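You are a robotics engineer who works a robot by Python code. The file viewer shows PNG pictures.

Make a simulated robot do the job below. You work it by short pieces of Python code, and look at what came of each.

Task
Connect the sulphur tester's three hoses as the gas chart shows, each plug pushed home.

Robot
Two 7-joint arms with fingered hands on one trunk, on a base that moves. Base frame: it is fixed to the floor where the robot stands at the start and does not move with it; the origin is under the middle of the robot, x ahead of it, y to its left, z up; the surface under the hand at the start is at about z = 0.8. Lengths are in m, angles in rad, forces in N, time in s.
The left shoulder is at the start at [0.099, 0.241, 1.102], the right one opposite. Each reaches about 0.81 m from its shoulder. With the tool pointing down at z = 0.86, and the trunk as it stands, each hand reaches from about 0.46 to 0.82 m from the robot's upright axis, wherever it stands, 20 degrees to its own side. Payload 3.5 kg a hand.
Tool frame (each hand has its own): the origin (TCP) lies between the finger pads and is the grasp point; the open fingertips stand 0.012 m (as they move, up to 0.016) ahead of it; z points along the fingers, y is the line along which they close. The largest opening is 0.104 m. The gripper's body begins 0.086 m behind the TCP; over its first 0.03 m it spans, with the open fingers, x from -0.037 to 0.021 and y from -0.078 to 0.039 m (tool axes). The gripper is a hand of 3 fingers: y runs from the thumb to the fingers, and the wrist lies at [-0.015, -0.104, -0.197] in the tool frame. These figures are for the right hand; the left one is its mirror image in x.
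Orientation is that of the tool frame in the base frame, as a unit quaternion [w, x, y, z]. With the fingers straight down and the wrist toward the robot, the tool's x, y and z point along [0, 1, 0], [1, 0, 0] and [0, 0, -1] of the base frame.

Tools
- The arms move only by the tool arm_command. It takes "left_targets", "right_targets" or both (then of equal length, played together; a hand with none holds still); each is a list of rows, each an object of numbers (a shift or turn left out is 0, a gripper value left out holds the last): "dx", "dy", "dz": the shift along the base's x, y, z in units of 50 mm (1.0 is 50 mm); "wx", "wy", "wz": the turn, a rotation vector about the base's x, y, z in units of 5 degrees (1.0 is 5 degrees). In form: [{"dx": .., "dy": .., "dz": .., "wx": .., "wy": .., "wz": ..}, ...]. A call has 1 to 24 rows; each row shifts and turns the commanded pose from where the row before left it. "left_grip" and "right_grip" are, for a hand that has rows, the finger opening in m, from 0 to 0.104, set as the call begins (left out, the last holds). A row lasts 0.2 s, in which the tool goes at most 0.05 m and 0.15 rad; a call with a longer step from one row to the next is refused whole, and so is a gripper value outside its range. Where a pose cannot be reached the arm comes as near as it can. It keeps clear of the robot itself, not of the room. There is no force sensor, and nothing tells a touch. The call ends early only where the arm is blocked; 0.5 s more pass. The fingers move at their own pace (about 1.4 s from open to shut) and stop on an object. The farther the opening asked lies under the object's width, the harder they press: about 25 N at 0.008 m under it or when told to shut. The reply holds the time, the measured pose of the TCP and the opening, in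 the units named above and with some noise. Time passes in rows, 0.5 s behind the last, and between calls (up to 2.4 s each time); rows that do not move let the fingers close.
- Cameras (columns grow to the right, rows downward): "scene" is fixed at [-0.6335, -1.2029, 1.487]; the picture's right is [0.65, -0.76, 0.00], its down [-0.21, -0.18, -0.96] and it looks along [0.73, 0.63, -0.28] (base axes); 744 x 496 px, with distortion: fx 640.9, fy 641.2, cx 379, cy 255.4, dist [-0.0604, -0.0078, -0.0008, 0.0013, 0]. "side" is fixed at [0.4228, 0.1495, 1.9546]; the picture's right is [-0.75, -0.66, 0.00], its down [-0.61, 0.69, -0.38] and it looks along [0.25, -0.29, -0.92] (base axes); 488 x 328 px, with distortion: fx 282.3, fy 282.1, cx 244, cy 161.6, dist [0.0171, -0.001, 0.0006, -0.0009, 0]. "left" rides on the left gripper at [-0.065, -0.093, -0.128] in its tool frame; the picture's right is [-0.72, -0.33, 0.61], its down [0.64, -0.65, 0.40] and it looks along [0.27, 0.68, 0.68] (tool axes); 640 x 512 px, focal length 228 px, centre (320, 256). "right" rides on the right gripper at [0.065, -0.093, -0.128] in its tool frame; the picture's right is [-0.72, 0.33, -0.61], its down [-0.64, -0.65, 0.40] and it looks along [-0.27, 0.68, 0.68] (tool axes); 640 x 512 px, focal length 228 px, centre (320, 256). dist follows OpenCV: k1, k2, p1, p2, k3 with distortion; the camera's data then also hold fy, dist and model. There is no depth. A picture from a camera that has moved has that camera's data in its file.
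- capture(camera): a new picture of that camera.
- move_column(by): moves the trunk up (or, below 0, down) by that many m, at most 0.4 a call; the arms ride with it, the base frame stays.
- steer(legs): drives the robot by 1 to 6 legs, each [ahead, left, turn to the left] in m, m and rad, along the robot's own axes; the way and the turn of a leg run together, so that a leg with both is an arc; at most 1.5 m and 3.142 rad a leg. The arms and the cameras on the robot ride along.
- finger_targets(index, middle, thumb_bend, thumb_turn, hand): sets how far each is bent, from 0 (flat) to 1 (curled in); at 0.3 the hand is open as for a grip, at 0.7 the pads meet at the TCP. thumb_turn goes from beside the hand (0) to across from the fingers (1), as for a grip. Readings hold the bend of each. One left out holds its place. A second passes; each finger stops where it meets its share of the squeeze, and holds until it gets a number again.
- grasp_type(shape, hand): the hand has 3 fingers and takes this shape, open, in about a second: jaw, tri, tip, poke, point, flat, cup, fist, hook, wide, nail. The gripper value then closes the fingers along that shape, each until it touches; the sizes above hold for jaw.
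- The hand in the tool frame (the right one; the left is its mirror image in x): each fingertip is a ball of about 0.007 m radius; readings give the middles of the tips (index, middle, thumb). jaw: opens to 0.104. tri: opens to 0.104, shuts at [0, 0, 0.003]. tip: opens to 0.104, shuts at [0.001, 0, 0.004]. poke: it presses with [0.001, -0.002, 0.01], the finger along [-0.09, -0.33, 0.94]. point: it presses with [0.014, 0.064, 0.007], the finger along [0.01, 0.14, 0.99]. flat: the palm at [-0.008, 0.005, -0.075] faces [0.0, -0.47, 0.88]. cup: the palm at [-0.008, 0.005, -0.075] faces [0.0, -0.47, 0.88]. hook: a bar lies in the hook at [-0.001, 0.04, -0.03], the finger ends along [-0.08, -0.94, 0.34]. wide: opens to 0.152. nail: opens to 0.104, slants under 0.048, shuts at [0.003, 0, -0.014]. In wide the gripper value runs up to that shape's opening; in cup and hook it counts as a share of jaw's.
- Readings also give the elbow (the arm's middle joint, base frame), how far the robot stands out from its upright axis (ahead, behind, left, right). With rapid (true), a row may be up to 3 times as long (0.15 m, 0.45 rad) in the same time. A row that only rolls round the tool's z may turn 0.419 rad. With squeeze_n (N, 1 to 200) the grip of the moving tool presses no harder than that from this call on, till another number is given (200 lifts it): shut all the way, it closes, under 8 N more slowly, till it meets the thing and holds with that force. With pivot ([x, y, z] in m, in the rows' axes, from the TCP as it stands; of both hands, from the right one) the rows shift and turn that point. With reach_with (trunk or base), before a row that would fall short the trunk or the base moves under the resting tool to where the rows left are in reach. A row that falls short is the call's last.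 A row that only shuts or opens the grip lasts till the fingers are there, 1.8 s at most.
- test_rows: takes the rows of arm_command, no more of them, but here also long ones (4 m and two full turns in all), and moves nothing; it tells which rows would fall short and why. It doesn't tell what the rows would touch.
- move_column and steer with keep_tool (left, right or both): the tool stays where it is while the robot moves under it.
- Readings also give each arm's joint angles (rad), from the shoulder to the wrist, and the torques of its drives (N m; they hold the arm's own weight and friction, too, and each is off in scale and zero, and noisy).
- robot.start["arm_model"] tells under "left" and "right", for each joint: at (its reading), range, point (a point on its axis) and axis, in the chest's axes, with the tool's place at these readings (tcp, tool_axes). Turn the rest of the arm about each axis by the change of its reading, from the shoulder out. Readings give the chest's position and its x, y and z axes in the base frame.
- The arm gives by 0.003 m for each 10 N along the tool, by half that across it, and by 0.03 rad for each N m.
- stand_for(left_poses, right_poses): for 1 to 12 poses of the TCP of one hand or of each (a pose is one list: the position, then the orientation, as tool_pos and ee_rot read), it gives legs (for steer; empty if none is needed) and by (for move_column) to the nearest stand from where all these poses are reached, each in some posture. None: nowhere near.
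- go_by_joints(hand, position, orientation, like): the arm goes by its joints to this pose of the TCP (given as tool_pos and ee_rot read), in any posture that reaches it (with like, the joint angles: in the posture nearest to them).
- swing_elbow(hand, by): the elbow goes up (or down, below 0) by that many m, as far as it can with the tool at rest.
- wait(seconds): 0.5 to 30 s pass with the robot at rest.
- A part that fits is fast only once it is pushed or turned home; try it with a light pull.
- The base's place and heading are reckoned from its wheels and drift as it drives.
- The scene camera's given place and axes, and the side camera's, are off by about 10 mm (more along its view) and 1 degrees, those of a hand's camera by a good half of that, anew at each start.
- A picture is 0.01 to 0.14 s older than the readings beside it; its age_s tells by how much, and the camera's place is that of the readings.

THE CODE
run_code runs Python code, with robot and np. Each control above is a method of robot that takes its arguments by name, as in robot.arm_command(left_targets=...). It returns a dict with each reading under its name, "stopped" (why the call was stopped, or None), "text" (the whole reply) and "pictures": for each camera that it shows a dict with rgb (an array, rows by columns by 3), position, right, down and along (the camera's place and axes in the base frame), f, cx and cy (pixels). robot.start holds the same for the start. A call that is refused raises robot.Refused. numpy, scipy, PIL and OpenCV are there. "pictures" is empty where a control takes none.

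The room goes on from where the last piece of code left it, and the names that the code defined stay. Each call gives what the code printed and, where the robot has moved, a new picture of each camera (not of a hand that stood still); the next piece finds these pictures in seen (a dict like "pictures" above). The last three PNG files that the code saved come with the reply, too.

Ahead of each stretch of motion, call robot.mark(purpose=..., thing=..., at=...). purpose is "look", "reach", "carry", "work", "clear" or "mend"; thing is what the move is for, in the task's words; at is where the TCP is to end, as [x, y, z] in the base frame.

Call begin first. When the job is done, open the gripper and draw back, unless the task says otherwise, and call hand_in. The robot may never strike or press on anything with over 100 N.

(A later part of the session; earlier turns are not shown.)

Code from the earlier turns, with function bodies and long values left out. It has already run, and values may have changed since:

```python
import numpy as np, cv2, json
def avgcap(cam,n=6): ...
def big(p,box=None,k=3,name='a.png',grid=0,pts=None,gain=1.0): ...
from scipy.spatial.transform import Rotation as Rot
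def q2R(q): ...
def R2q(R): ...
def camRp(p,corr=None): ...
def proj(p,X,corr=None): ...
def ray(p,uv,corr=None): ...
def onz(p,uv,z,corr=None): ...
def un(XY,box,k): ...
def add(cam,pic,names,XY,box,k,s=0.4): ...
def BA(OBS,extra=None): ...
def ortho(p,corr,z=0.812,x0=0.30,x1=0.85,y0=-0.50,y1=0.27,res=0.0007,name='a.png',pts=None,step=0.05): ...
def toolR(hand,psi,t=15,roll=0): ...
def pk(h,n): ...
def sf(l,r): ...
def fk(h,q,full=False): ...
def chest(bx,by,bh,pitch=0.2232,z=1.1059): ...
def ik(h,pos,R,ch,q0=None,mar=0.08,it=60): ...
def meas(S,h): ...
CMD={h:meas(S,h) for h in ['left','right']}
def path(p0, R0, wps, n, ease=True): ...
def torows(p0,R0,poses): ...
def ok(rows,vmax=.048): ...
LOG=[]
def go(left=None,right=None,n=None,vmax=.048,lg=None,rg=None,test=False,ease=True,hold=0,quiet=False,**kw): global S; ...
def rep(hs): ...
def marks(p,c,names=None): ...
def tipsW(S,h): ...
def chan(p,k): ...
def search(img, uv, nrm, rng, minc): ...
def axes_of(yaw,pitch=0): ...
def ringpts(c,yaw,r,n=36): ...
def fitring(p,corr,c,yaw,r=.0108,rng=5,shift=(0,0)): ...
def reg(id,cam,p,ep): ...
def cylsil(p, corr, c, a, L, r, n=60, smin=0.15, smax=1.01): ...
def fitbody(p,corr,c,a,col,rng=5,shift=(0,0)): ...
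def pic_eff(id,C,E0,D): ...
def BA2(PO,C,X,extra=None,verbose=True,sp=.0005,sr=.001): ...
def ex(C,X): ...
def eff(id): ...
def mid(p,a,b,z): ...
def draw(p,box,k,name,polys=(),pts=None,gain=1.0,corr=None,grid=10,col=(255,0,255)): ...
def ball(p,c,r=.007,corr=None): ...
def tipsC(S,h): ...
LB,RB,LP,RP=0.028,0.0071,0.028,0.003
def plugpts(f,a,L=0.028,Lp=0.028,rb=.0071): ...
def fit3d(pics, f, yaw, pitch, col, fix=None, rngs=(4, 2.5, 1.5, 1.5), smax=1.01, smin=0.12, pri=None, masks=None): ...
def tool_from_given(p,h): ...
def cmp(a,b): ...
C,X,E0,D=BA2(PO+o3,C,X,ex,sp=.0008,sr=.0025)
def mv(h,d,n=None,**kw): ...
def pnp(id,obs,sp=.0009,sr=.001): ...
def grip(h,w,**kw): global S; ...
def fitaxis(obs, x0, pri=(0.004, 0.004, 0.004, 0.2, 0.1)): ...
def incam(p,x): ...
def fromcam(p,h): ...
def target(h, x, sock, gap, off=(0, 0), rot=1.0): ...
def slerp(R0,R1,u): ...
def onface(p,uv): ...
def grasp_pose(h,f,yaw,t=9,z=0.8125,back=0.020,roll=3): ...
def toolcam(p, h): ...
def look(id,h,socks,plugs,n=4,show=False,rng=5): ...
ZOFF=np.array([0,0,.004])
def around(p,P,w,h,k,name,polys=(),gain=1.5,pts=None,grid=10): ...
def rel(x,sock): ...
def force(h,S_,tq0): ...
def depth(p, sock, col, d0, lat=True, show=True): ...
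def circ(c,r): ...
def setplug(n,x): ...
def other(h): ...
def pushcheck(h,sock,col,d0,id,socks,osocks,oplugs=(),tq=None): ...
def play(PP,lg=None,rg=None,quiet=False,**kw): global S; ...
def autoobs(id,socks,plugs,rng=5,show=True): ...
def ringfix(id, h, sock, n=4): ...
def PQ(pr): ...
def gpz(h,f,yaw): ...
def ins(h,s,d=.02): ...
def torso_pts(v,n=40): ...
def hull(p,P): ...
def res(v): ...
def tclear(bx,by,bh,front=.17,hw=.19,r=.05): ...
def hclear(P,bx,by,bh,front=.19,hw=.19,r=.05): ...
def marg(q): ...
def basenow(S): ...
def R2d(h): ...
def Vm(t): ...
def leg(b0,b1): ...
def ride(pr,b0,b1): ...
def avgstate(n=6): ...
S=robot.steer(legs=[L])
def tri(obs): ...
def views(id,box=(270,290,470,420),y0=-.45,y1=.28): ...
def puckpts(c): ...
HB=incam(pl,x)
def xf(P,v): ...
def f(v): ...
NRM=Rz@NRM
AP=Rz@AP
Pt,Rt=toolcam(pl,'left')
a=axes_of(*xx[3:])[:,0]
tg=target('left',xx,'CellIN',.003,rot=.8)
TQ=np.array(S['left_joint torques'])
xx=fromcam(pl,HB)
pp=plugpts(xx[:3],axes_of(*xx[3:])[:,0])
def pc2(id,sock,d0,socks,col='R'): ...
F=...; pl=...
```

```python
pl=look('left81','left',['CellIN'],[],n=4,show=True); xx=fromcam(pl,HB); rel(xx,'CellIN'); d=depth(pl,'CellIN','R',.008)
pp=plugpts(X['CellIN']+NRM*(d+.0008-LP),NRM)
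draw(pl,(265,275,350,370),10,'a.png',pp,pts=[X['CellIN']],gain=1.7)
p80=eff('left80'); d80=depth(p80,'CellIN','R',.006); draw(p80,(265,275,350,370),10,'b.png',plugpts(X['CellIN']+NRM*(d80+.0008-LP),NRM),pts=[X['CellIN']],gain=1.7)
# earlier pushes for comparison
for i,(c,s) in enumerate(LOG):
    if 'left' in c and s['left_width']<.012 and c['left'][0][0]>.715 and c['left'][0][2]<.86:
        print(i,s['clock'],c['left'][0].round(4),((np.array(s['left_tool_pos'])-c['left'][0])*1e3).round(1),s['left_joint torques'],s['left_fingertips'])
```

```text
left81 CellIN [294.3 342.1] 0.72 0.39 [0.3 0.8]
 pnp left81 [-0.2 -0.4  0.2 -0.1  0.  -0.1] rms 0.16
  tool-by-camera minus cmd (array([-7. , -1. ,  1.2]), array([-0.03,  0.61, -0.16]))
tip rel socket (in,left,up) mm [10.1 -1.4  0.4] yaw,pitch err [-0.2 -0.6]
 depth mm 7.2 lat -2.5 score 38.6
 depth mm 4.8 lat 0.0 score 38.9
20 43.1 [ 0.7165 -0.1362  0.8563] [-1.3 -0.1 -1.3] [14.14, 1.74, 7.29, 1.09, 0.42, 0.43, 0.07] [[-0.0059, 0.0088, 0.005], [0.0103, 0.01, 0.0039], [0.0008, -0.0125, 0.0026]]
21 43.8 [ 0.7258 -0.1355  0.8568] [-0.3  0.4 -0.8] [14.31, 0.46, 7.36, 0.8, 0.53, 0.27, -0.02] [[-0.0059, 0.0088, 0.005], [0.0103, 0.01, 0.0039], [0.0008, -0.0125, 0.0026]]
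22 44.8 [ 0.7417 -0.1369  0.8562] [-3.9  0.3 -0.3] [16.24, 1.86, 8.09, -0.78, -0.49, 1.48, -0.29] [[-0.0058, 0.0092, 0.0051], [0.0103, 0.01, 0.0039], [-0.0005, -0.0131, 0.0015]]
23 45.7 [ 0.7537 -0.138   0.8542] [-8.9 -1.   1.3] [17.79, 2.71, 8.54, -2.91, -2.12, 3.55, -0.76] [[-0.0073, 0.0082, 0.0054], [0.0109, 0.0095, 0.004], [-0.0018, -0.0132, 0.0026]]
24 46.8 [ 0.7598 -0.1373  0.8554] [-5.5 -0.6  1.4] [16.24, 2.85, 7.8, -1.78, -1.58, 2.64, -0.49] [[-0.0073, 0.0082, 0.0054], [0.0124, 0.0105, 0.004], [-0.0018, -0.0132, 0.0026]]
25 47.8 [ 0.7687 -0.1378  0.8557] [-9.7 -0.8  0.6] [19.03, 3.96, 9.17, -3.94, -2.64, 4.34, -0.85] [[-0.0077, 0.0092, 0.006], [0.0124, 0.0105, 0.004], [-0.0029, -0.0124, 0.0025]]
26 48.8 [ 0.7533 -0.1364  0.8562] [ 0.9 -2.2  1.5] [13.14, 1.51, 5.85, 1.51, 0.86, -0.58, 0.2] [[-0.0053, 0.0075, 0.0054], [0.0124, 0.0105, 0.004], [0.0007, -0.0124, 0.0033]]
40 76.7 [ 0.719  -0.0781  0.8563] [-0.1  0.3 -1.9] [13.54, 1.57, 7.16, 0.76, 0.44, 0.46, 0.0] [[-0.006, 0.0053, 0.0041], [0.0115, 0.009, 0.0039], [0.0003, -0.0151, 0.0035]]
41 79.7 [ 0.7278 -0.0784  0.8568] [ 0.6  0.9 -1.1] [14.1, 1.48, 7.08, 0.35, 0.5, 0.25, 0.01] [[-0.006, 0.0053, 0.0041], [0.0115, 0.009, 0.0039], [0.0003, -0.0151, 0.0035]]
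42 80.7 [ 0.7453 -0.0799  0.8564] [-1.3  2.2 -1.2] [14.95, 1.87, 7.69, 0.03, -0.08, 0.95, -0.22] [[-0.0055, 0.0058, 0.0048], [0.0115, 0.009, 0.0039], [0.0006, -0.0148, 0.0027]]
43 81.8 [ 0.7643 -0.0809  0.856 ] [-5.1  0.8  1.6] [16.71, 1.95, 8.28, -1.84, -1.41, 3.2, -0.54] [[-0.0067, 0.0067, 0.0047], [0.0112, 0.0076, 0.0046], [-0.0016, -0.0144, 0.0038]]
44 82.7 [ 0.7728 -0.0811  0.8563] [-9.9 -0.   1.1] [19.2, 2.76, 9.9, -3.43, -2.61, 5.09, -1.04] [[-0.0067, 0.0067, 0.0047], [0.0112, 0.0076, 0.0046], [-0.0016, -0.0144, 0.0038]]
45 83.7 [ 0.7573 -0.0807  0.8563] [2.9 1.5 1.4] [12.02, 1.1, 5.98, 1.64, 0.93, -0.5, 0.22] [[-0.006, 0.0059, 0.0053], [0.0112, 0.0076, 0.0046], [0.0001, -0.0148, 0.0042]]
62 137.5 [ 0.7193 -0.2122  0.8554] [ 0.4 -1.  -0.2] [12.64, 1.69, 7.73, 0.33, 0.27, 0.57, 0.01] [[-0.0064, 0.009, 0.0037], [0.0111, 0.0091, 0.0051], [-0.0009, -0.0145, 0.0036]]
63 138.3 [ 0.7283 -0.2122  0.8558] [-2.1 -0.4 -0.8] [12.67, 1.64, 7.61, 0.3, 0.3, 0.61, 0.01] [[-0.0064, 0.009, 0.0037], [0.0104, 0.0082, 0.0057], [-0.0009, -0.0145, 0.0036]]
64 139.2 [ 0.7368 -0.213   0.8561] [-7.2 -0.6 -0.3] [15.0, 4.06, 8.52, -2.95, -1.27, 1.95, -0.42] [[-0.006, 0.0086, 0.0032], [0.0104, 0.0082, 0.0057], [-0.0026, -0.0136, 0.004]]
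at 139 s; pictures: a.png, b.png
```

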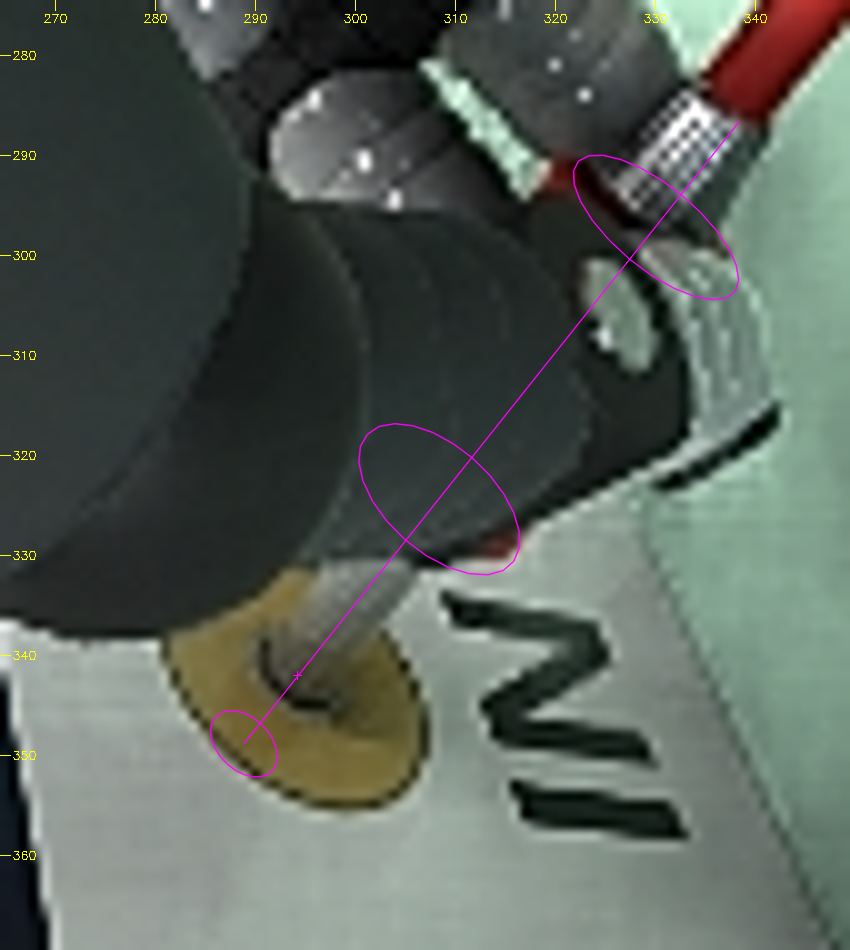

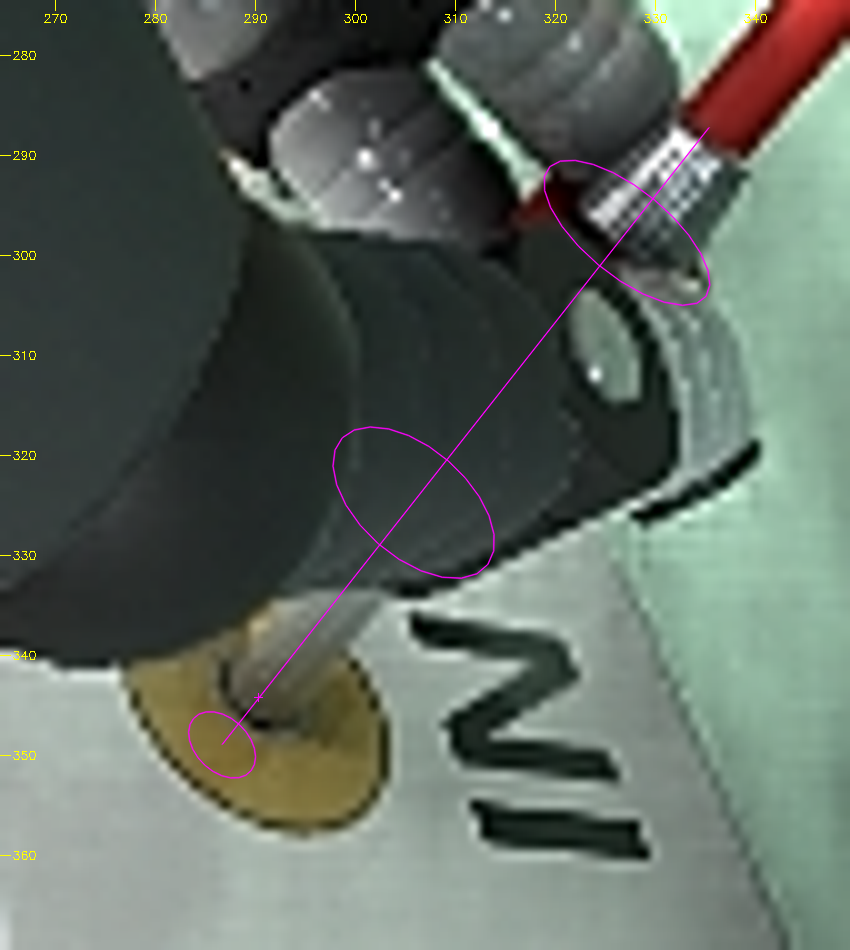

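```python
pr_=look('right81','right',['FurOUT','PumpOUT','FurIN'],[],n=12,show=True)
axl=np.array([X['CellIN']-NRM*s for s in (0,.022,.05,.06,.08)])
around(pr_,X['CellIN']-NRM*.04,24,20,22,'a.png',[axl],pts=axl,gain=1.9)
axl2=np.array([X['CellOUT']-NRM*s for s in (0,.028,.038,.058)])
around(pr_,X['CellOUT']-NRM*.025,24,20,22,'b.png',[axl2],pts=axl2,gain=1.2)
draw(pl,(275,270,355,355),11,'c.png',[axl],pts=axl,gain=1.9)
```

```text
right81 FurOUT [326.4 124.3] 0.94 0.25 [-0.1  0.4]
  right81 PumpOUT [323.4 246.8] 1.00 0.16 [-0.  0.]
  right81 FurIN [327.1 111.9] 1.00 0.35 [0.2 0. ]
 pnp right81 [-0.5 -0.5  0.5  0.7 -0.1  0.3] rms 0.58
  tool-by-camera minus cmd (array([-1.3,  1.2, -1.2]), array([0.15, 0.08, 0.  ]))
at 139 s; pictures: a.png, b.png, c.png
```

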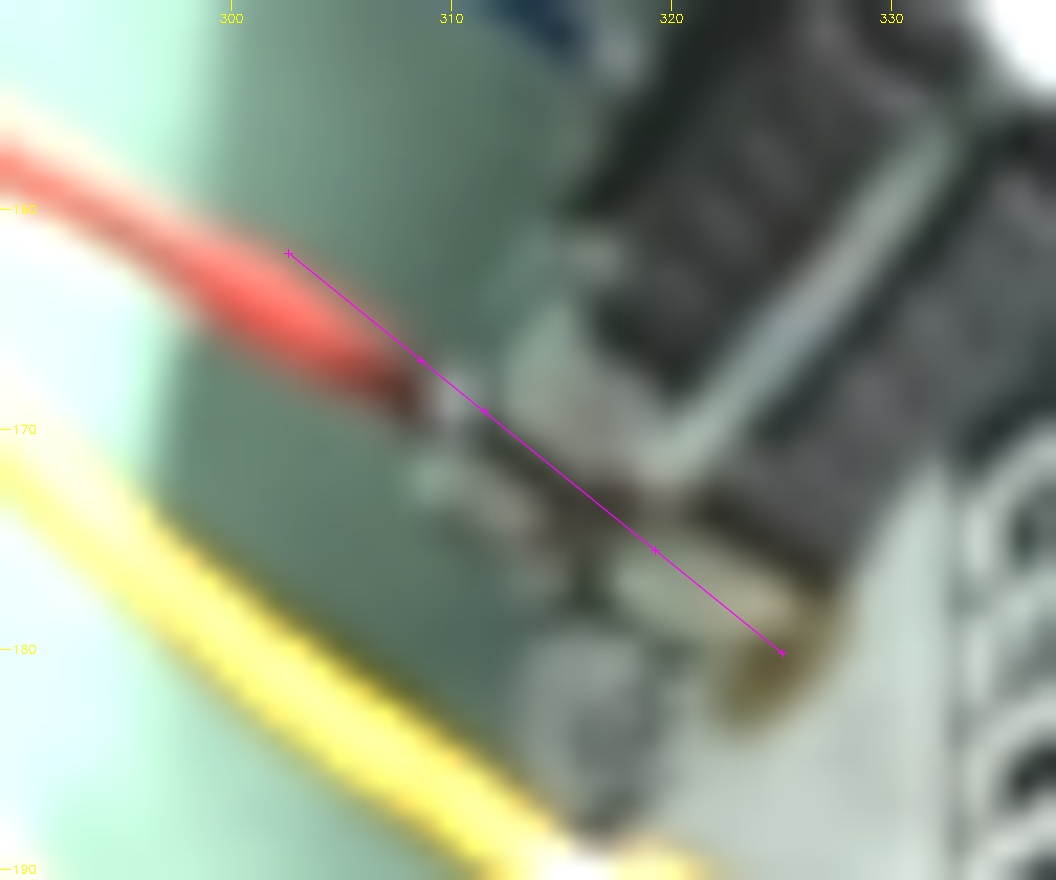

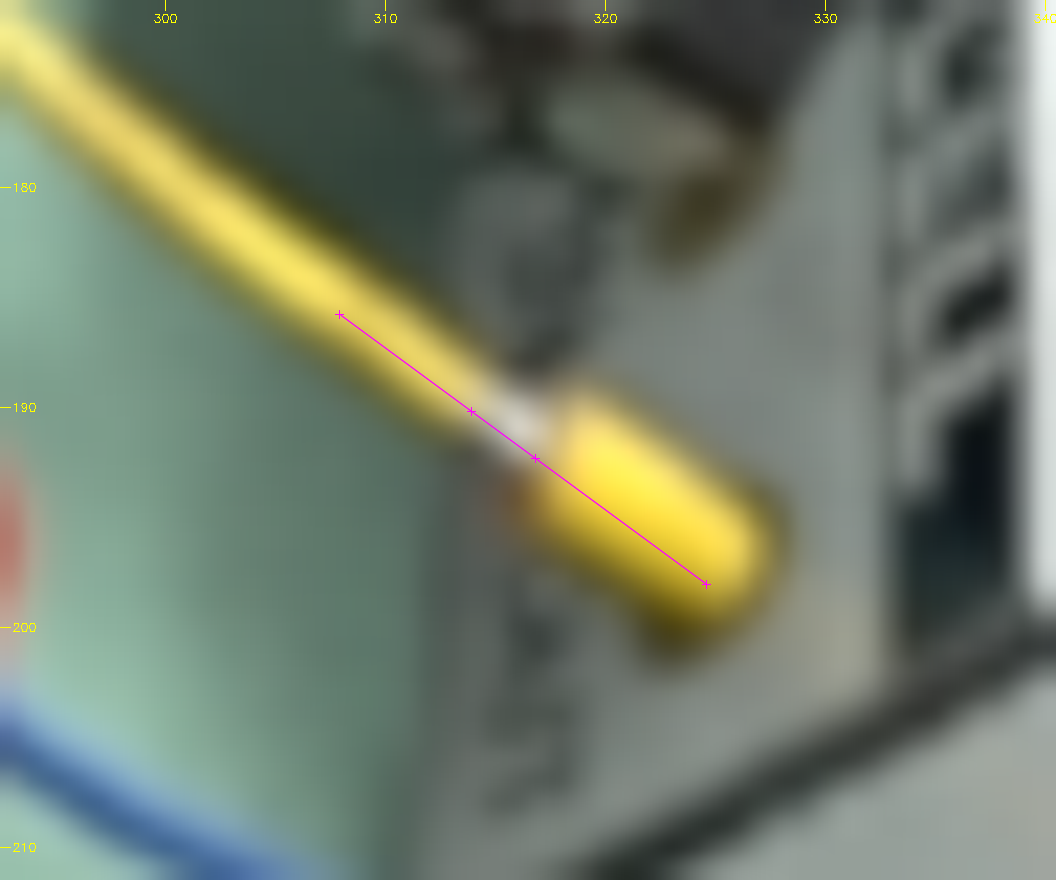

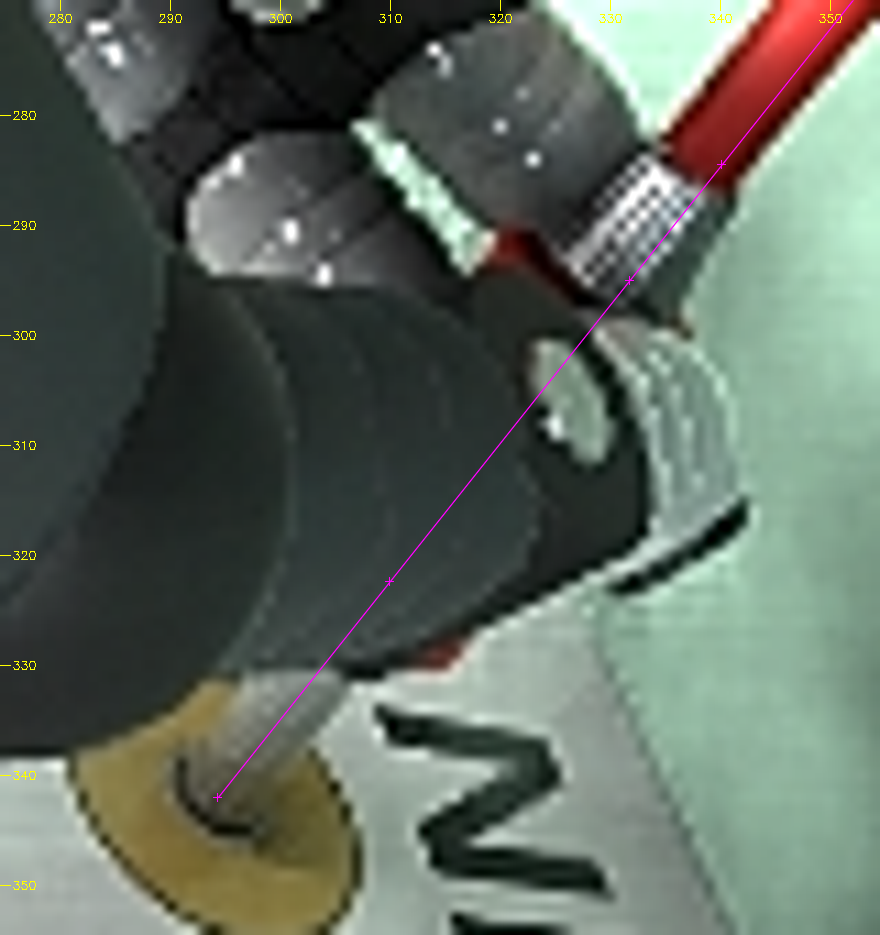

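```python
def pivot(h,sock,dyaw,dpitch,adv=0):
    dR=Rot.from_rotvec(np.radians(dyaw)*AP[:,2]-np.radians(dpitch)*AP[:,1]).as_matrix()
    c=X[sock]-ZOFF; p,R=CMD[h]; pm=meas(S,h)[0]
    return p+(dR@(pm-c)-(pm-c))+NRM*adv,dR@R
tg=pivot('left','CellIN',-3.1,-1.9); print((tg[0]-CMD['left'][0])*1e3)
go(left=[tg],n=3); F=force('left',S,TQ)
pl=look('left82','left',['CellIN'],[],n=4,show=True) if True else None
xx=fromcam(pl,HB); rel(xx,'CellIN'); d=depth(pl,'CellIN','R',.011)
axl=np.array([X['CellIN']-NRM*s for s in (0,LP-d,LP+LB-d,LP+LB+.01-d,.08)])
draw(pl,(275,270,355,355),11,'c.png',[axl],pts=axl,gain=1.9)
pr_=look('right82','right',['FurOUT','PumpOUT','FurIN'],[],n=12)
around(pr_,X['CellIN']-NRM*.04,24,20,22,'a.png',[axl],pts=axl,gain=1.9)
```

```text
[0.1822 2.3388 1.4376]
left pos [ 0.7351 -0.211   0.8575] err mm [-1.9 -0.3 -0.1] deg [0.11 0.2  0.15] w 0.0041 
  tips [[-0.0053, 0.0076, 0.0037], [0.0104, 0.0082, 0.0057], [-0.0007, -0.0137, 0.0035]] 
  q [1.534, 0.796, -1.346, 1.382, 1.906, -1.018, -1.052] tq [14.58, 2.19, 7.69, -1.11, -0.24, 1.02, -0.12]
t 140.3 chest [0.1727, -0.1803, 1.1069]
 force on world (in,left,up) N [3.4 0.7 0.4]
  left82 CellIN [296.  337.9] 0.56 0.06 [0.1 0.4]
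 pnp left82 [-0.1 -0.2  0.1 -0.   0.  -0. ] rms 0.08
  tool-by-camera minus cmd (array([-3.8, -0.4,  0.8]), array([0.17, 0.24, 0.14]))
tip rel socket (in,left,up) mm [13.3 -0.7  0. ] yaw,pitch err [-3.  -2.2]
 depth mm 11.8 lat 1.0 score 44.6
 pnp right82 [-0.1 -0.4 -0.4 -0.4  0.2 -0.1] rms 0.68
  tool-by-camera minus cmd (array([-0.5,  1.1, -0.9]), array([0.06, 0.15, 0.  ]))
at 140 s; pictures: scene, left, side, c.png, a.png
```

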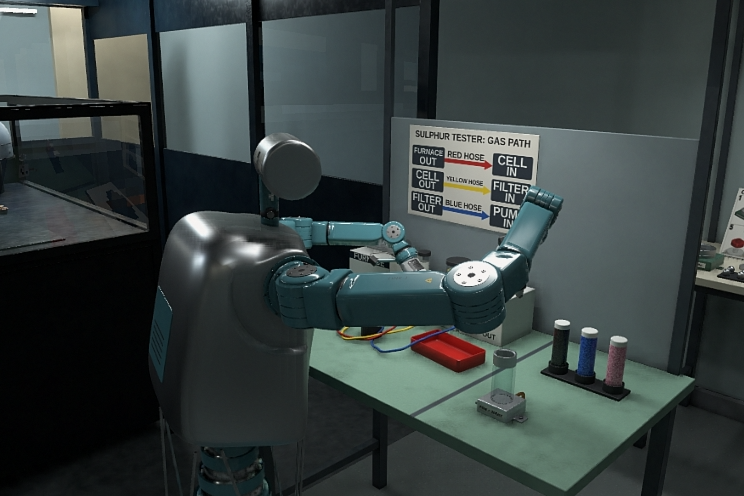

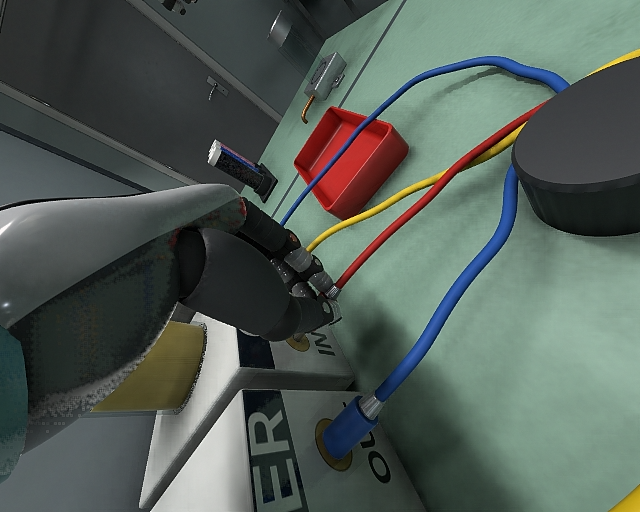

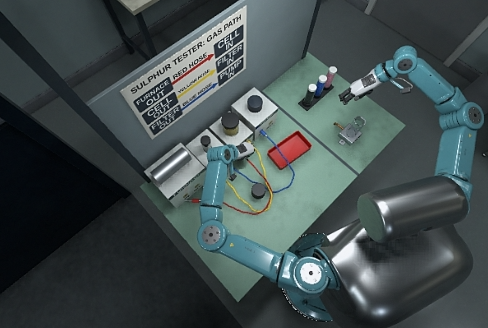

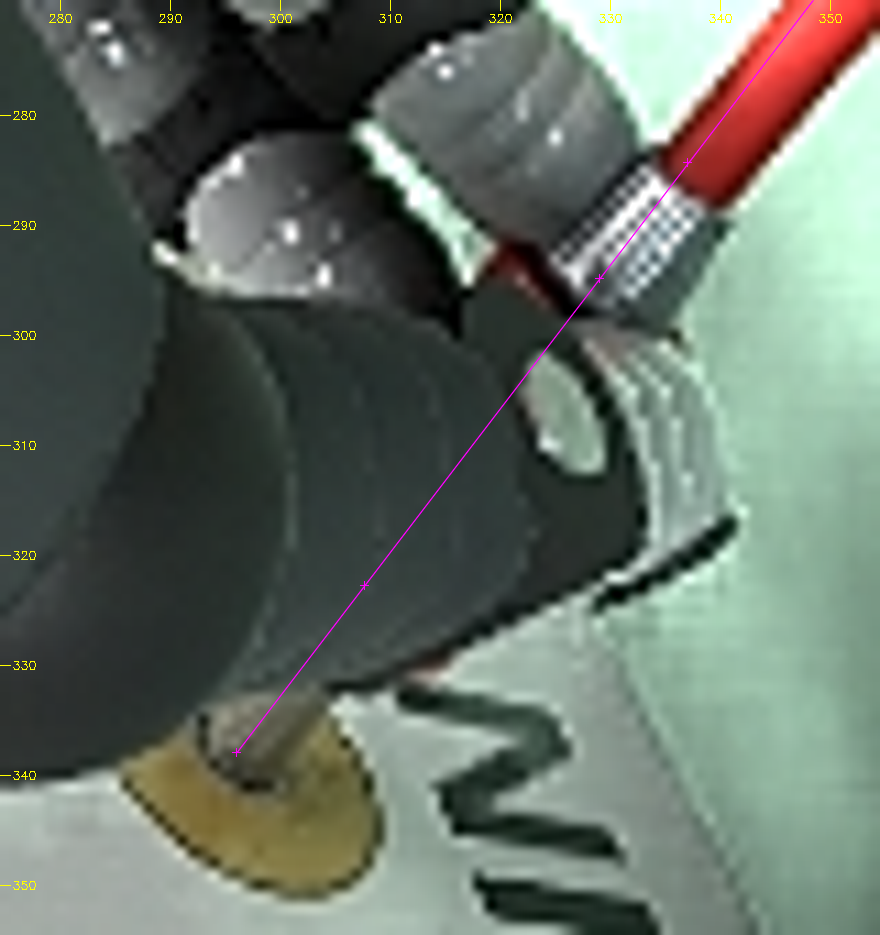

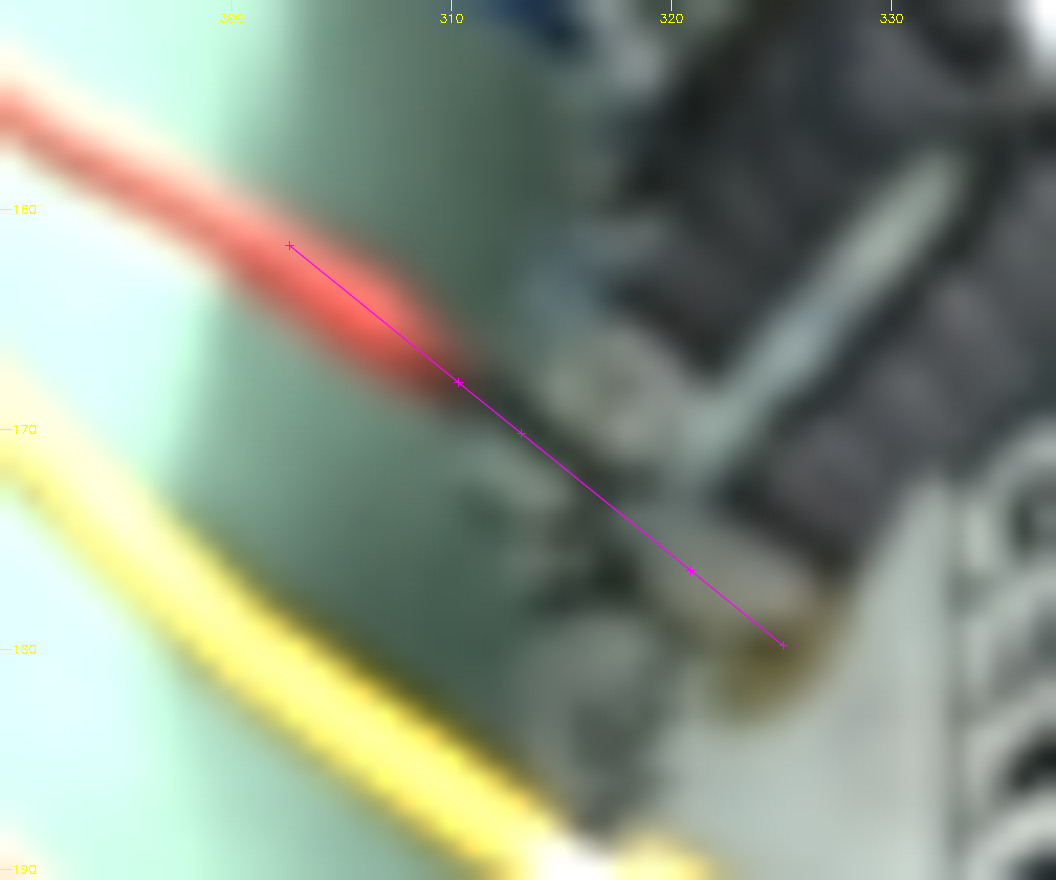

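```python
def look2(id,h,socks,n=4):
    reg(id,h,avgcap(h,n)[0],1); D.pop(id,None); o=autoobs(id,socks,[],show=True)
    p=pnp(id,o) if o else eff(id)
    print('  tool-by-camera minus cmd',cmp(toolcam(p,h),CMD[h])); return p
def pc2(id,sock,d0,socks,col='R'):
    F=force('left',S,TQ)
    p=look2(id,'left',socks); xx=fromcam(p,HB); rel(xx,sock); d=depth(p,sock,col,d0); pp=plugpts(X[sock]+NRM*(d+.0008-LP),NRM)
    draw(p,(275,262,365,352),10,'a.png',pp,gain=2); return p,F,d
mv('left',NRM*.018+AP[:,1]*.0005+[0,0,-.0005],4,squeeze_n=13); pl,F,d=pc2('left83','CellIN',.022,['FilOUT'])
pr_=look2('right83','right',['FurOUT','PumpOUT','FurIN'],n=8)
axl=np.array([X['CellIN']-NRM*s for s in (0,LP-d,LP+LB-d,LP+LB+.01-d,.08)])
around(pr_,X['CellIN']-NRM*.03,24,20,22,'b.png',[axl],pts=axl,gain=1.9)
```

```text
left pos [ 0.7486 -0.212   0.8577] err mm [-6.3 -0.1  0.6] deg [ 0.27  0.4  -0.08] w 0.0032 
  tips [[-0.0066, 0.0081, 0.0041], [0.0104, 0.0082, 0.0057], [-0.0029, -0.0126, 0.0025]] 
  q [1.536, 0.752, -1.328, 1.279, 1.927, -1.058, -1.114] tq [15.4, 4.12, 8.1, -3.38, -1.67, 2.5, -0.48]
t 141.6 chest [0.1728, -0.1796, 1.1062]
 force on world (in,left,up) N [12.4  0.3 -2. ]
  left83 FilOUT [349.9 425.7] 0.72 0.16 [-0.8  0.6]
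 pnp left83 [-0.4 -0.  -0.3  0.   0.1 -0. ] rms 0.1
  tool-by-camera minus cmd (array([-7.4, -0.8,  1.1]), array([ 0.3 ,  0.48, -0.09]))
tip rel socket (in,left,up) mm [27.7 -1.1 -0.5] yaw,pitch err [-3.3 -2.4]
 depth mm 24.2 lat 0.5 score 54.1
  right83 FurOUT [326.9 123.9] 1.00 0.29 [0.4 0.2]
  right83 PumpOUT [323.5 246.8] 1.00 0.16 [0.3 0.2]
  right83 FurIN [327.2 111.9] 1.00 0.33 [0.4 0.2]
 pnp right83 [-0.4  0.4 -0.3 -0.3  0.3  0.6] rms 0.2
  tool-by-camera minus cmd (array([-0.9,  1.4, -1.1]), array([0.05, 0.13, 0.02]))
at 142 s; pictures: scene, left, side, a.png, b.png
```

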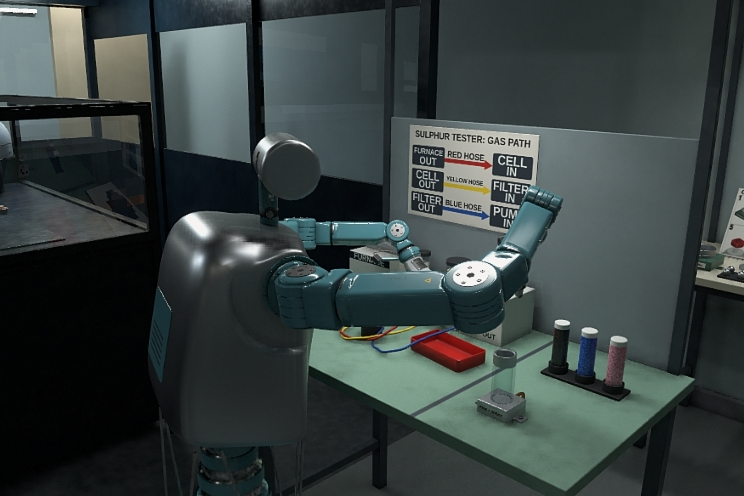

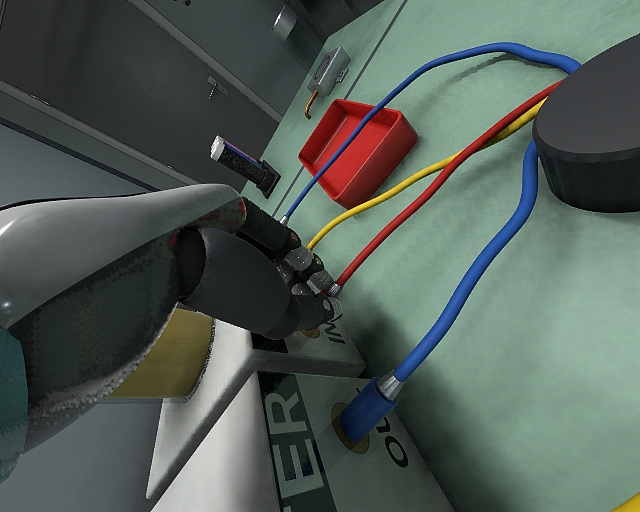

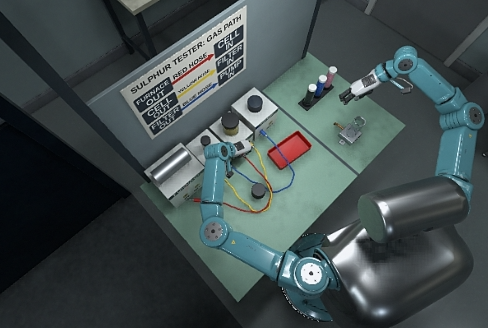

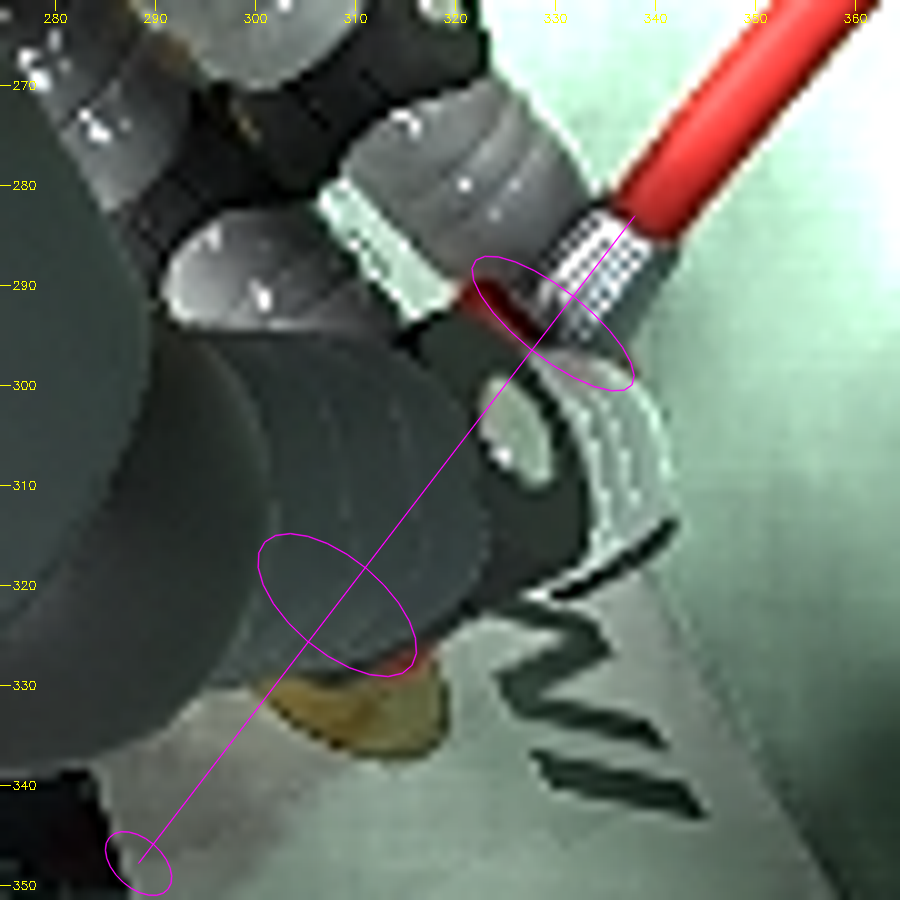

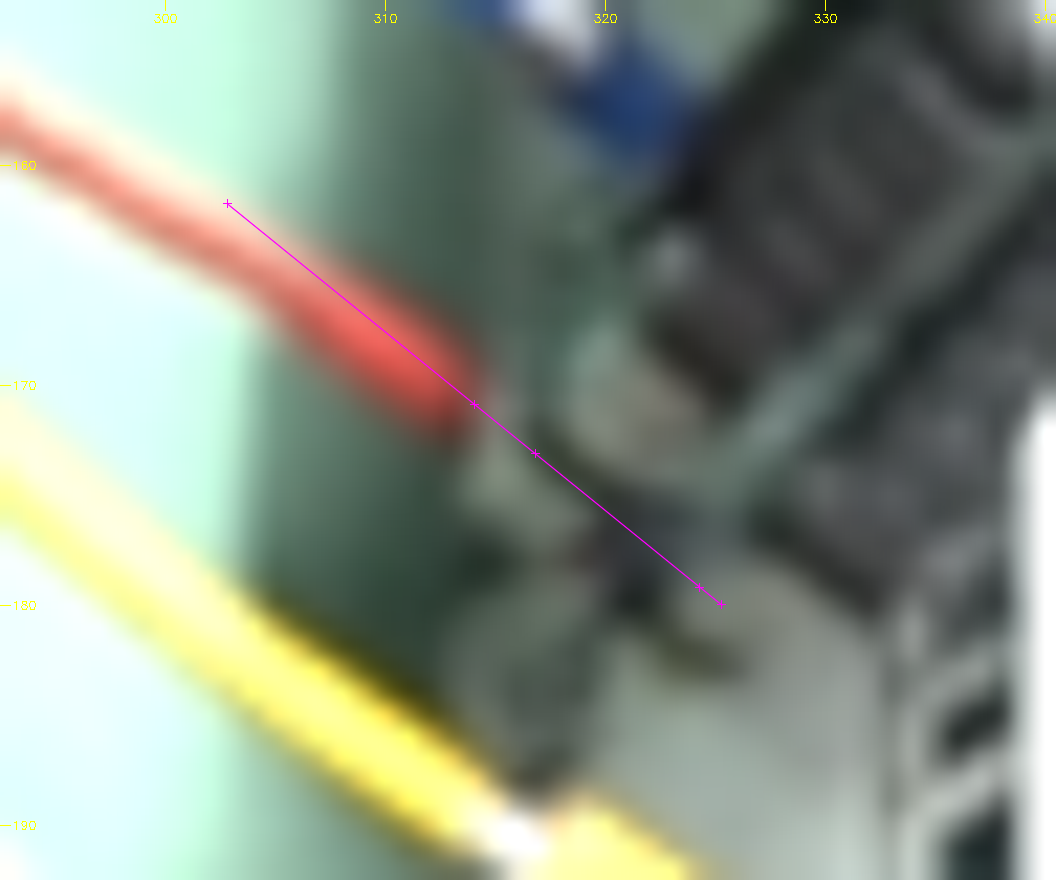

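```python
mv('left',NRM*.0085+[0,0,.0005],3); pl,F,d=pc2('left84','CellIN',.026,['FilOUT'])
pr_=look2('right84','right',['FurOUT','PumpOUT','FurIN'],n=8)
axl=np.array([X['CellIN']-NRM*s for s in (0,LB,LB+.01,.08)])
around(pr_,X['CellIN']-NRM*.03,24,20,22,'b.png',[axl],pts=axl,gain=1.9)
```

```text
left pos [ 0.7529 -0.213   0.858 ] err mm [-10.5  -0.3   0.4] deg [ 0.33  0.73 -0.33] w 0.0033 
  tips [[-0.0065, 0.0083, 0.0038], [0.0104, 0.0082, 0.0057], [-0.0039, -0.012, 0.0032]] 
  q [1.538, 0.731, -1.321, 1.232, 1.937, -1.08, -1.138] tq [16.97, 4.83, 9.09, -5.54, -2.63, 4.18, -0.88]
t 142.4 chest [0.1704, -0.18, 1.1072]
 force on world (in,left,up) N [21.2 -1.4 -3.1]
  left84 FilOUT [355.8 420.9] 0.72 0.12 [-0.9 -0.7]
 pnp left84 [-0.1  0.4 -0.2  0.1  0.   0. ] rms 0.09
  tool-by-camera minus cmd (array([-11.8,  -0.6,   1. ]), array([ 0.28,  0.81, -0.3 ]))
tip rel socket (in,left,up) mm [31.8 -1.6 -0.3] yaw,pitch err [-3.5 -2.8]
 depth mm 27.6 lat -0.5 score 58.6
  right84 FurOUT [326.5 124.6] 0.89 0.18 [-0.3  0.1]
  right84 PumpOUT [323.4 247.2] 1.00 0.14 [-0. -0.]
  right84 FurIN [327.1 112.3] 1.00 0.32 [-0.  -0.2]
 pnp right84 [ 0.  -0.1 -0.   0.1 -0.  -0.1] rms 0.27
  tool-by-camera minus cmd (array([-2.5,  1.9,  0. ]), array([-0.01,  0.04,  0.01]))
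at 142 s; pictures: scene, left, side, a.png, b.png
```

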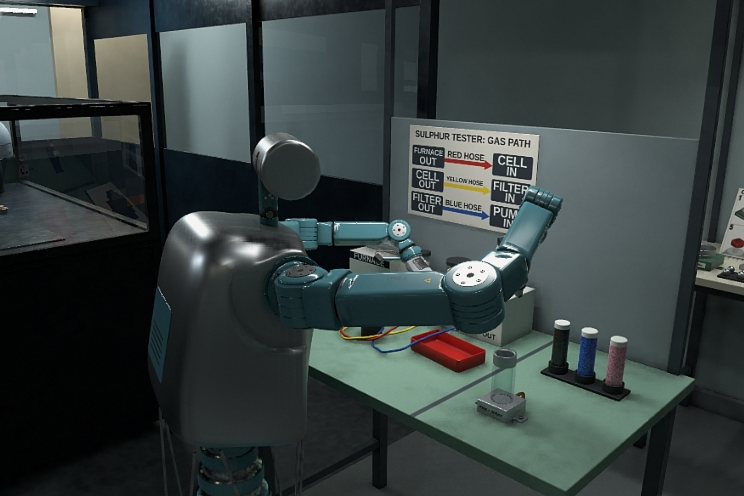

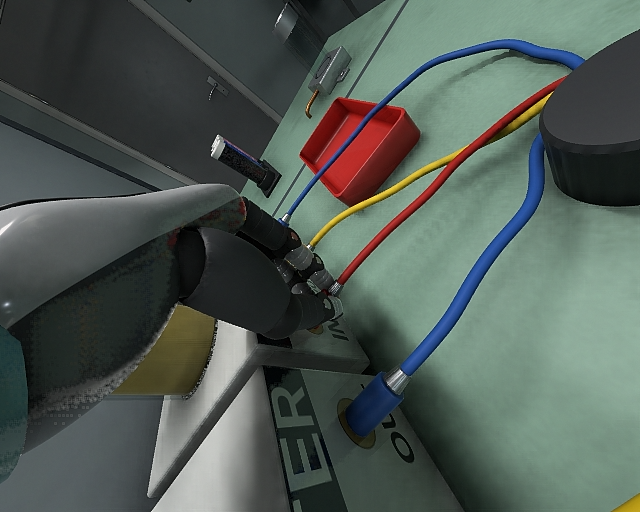

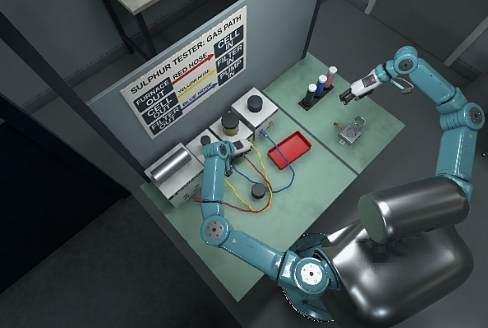

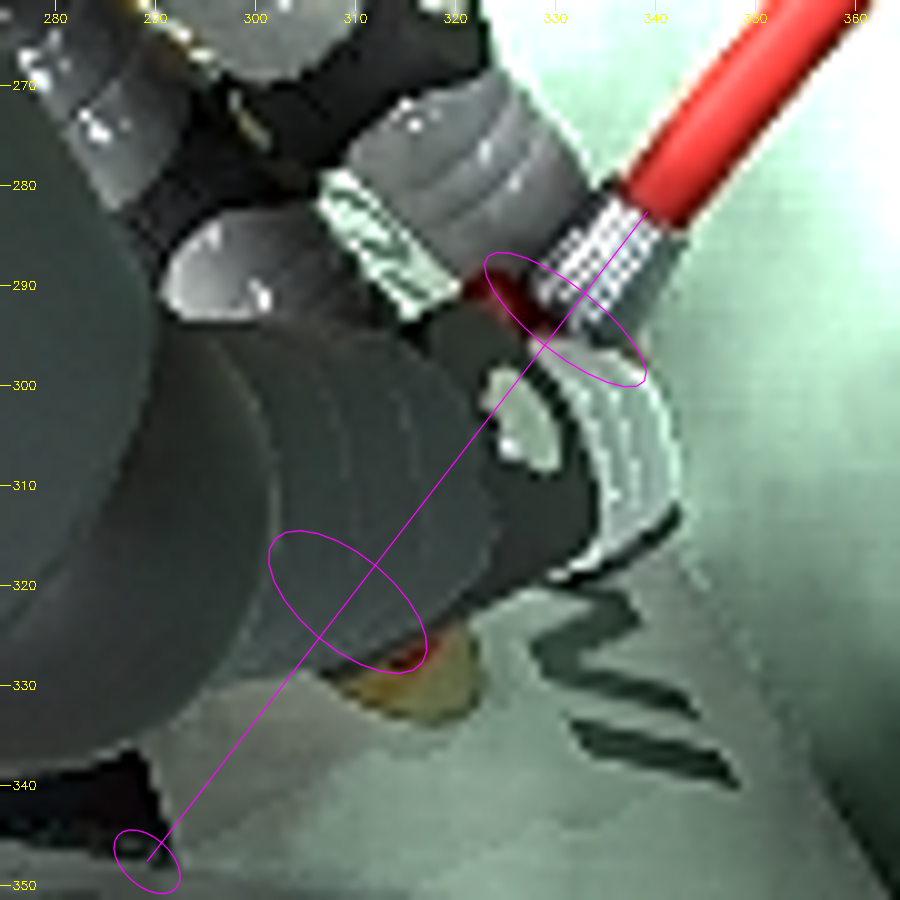

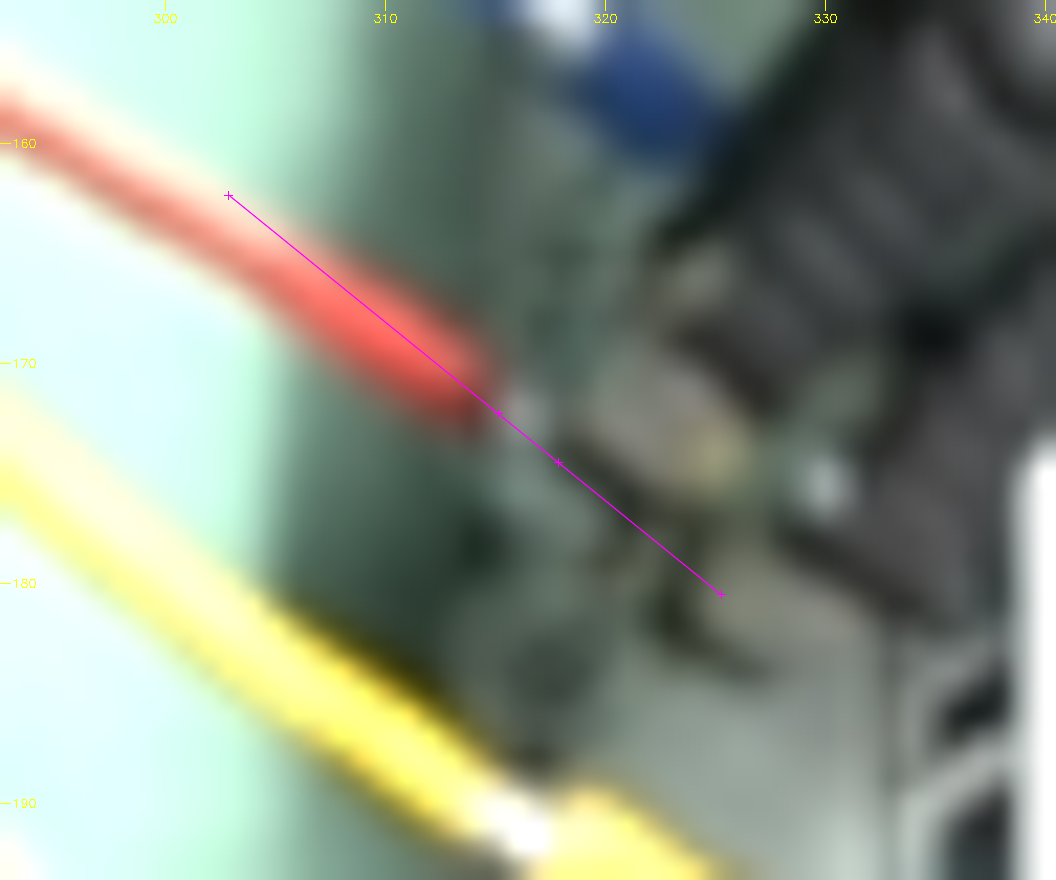

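```python
robot.mark(purpose='work',thing='red hose, light pull on the plug in CELL IN',at=[float(v) for v in CMD['left'][0]-NRM*.0155])
mv('left',-NRM*.0155+AP[:,1]*.0003,3); pl,F,d=pc2('left85','CellIN',.026,['FilOUT'])
reg('side62','side',avgcap('side',6)[0],1); ortho(eff('side62'),None,z=.8147,x0=.40,x1=.86,y0=-.45,y1=.22,res=.0007,name='c.png',pts=[(.578,-.1077)])
```

```text
left pos [ 0.7491 -0.2123  0.8583] err mm [ 1.1 -1.3  0.7] deg [ 0.03 -0.35  0.4 ] w 0.0033 
  tips [[-0.0063, 0.0077, 0.0035], [0.0104, 0.0082, 0.0057], [-0.0018, -0.0122, 0.0025]] 
  q [1.552, 0.771, -1.354, 1.312, 1.927, -1.026, -1.098] tq [10.86, 1.79, 5.39, 1.42, 0.88, -0.75, 0.24]
t 143.4 chest [0.1725, -0.1803, 1.1057]
 force on world (in,left,up) N [-6.2  2.  -1.3]
  left85 FilOUT [350.5 423.2] 0.72 0.14 [-0.1 -0.9]
 pnp left85 [ 0.2  0.3  0.   0.  -0.   0. ] rms 0.06
  tool-by-camera minus cmd (array([ 0.4, -1.1,  1.2]), array([ 0.13, -0.27,  0.41]))
tip rel socket (in,left,up) mm [28.5  0.1  0.9] yaw,pitch err [-2.8 -1.7]
 depth mm 27.0 lat 1.0 score 41.0
at 143 s; pictures: scene, left, side, a.png, c.png
```

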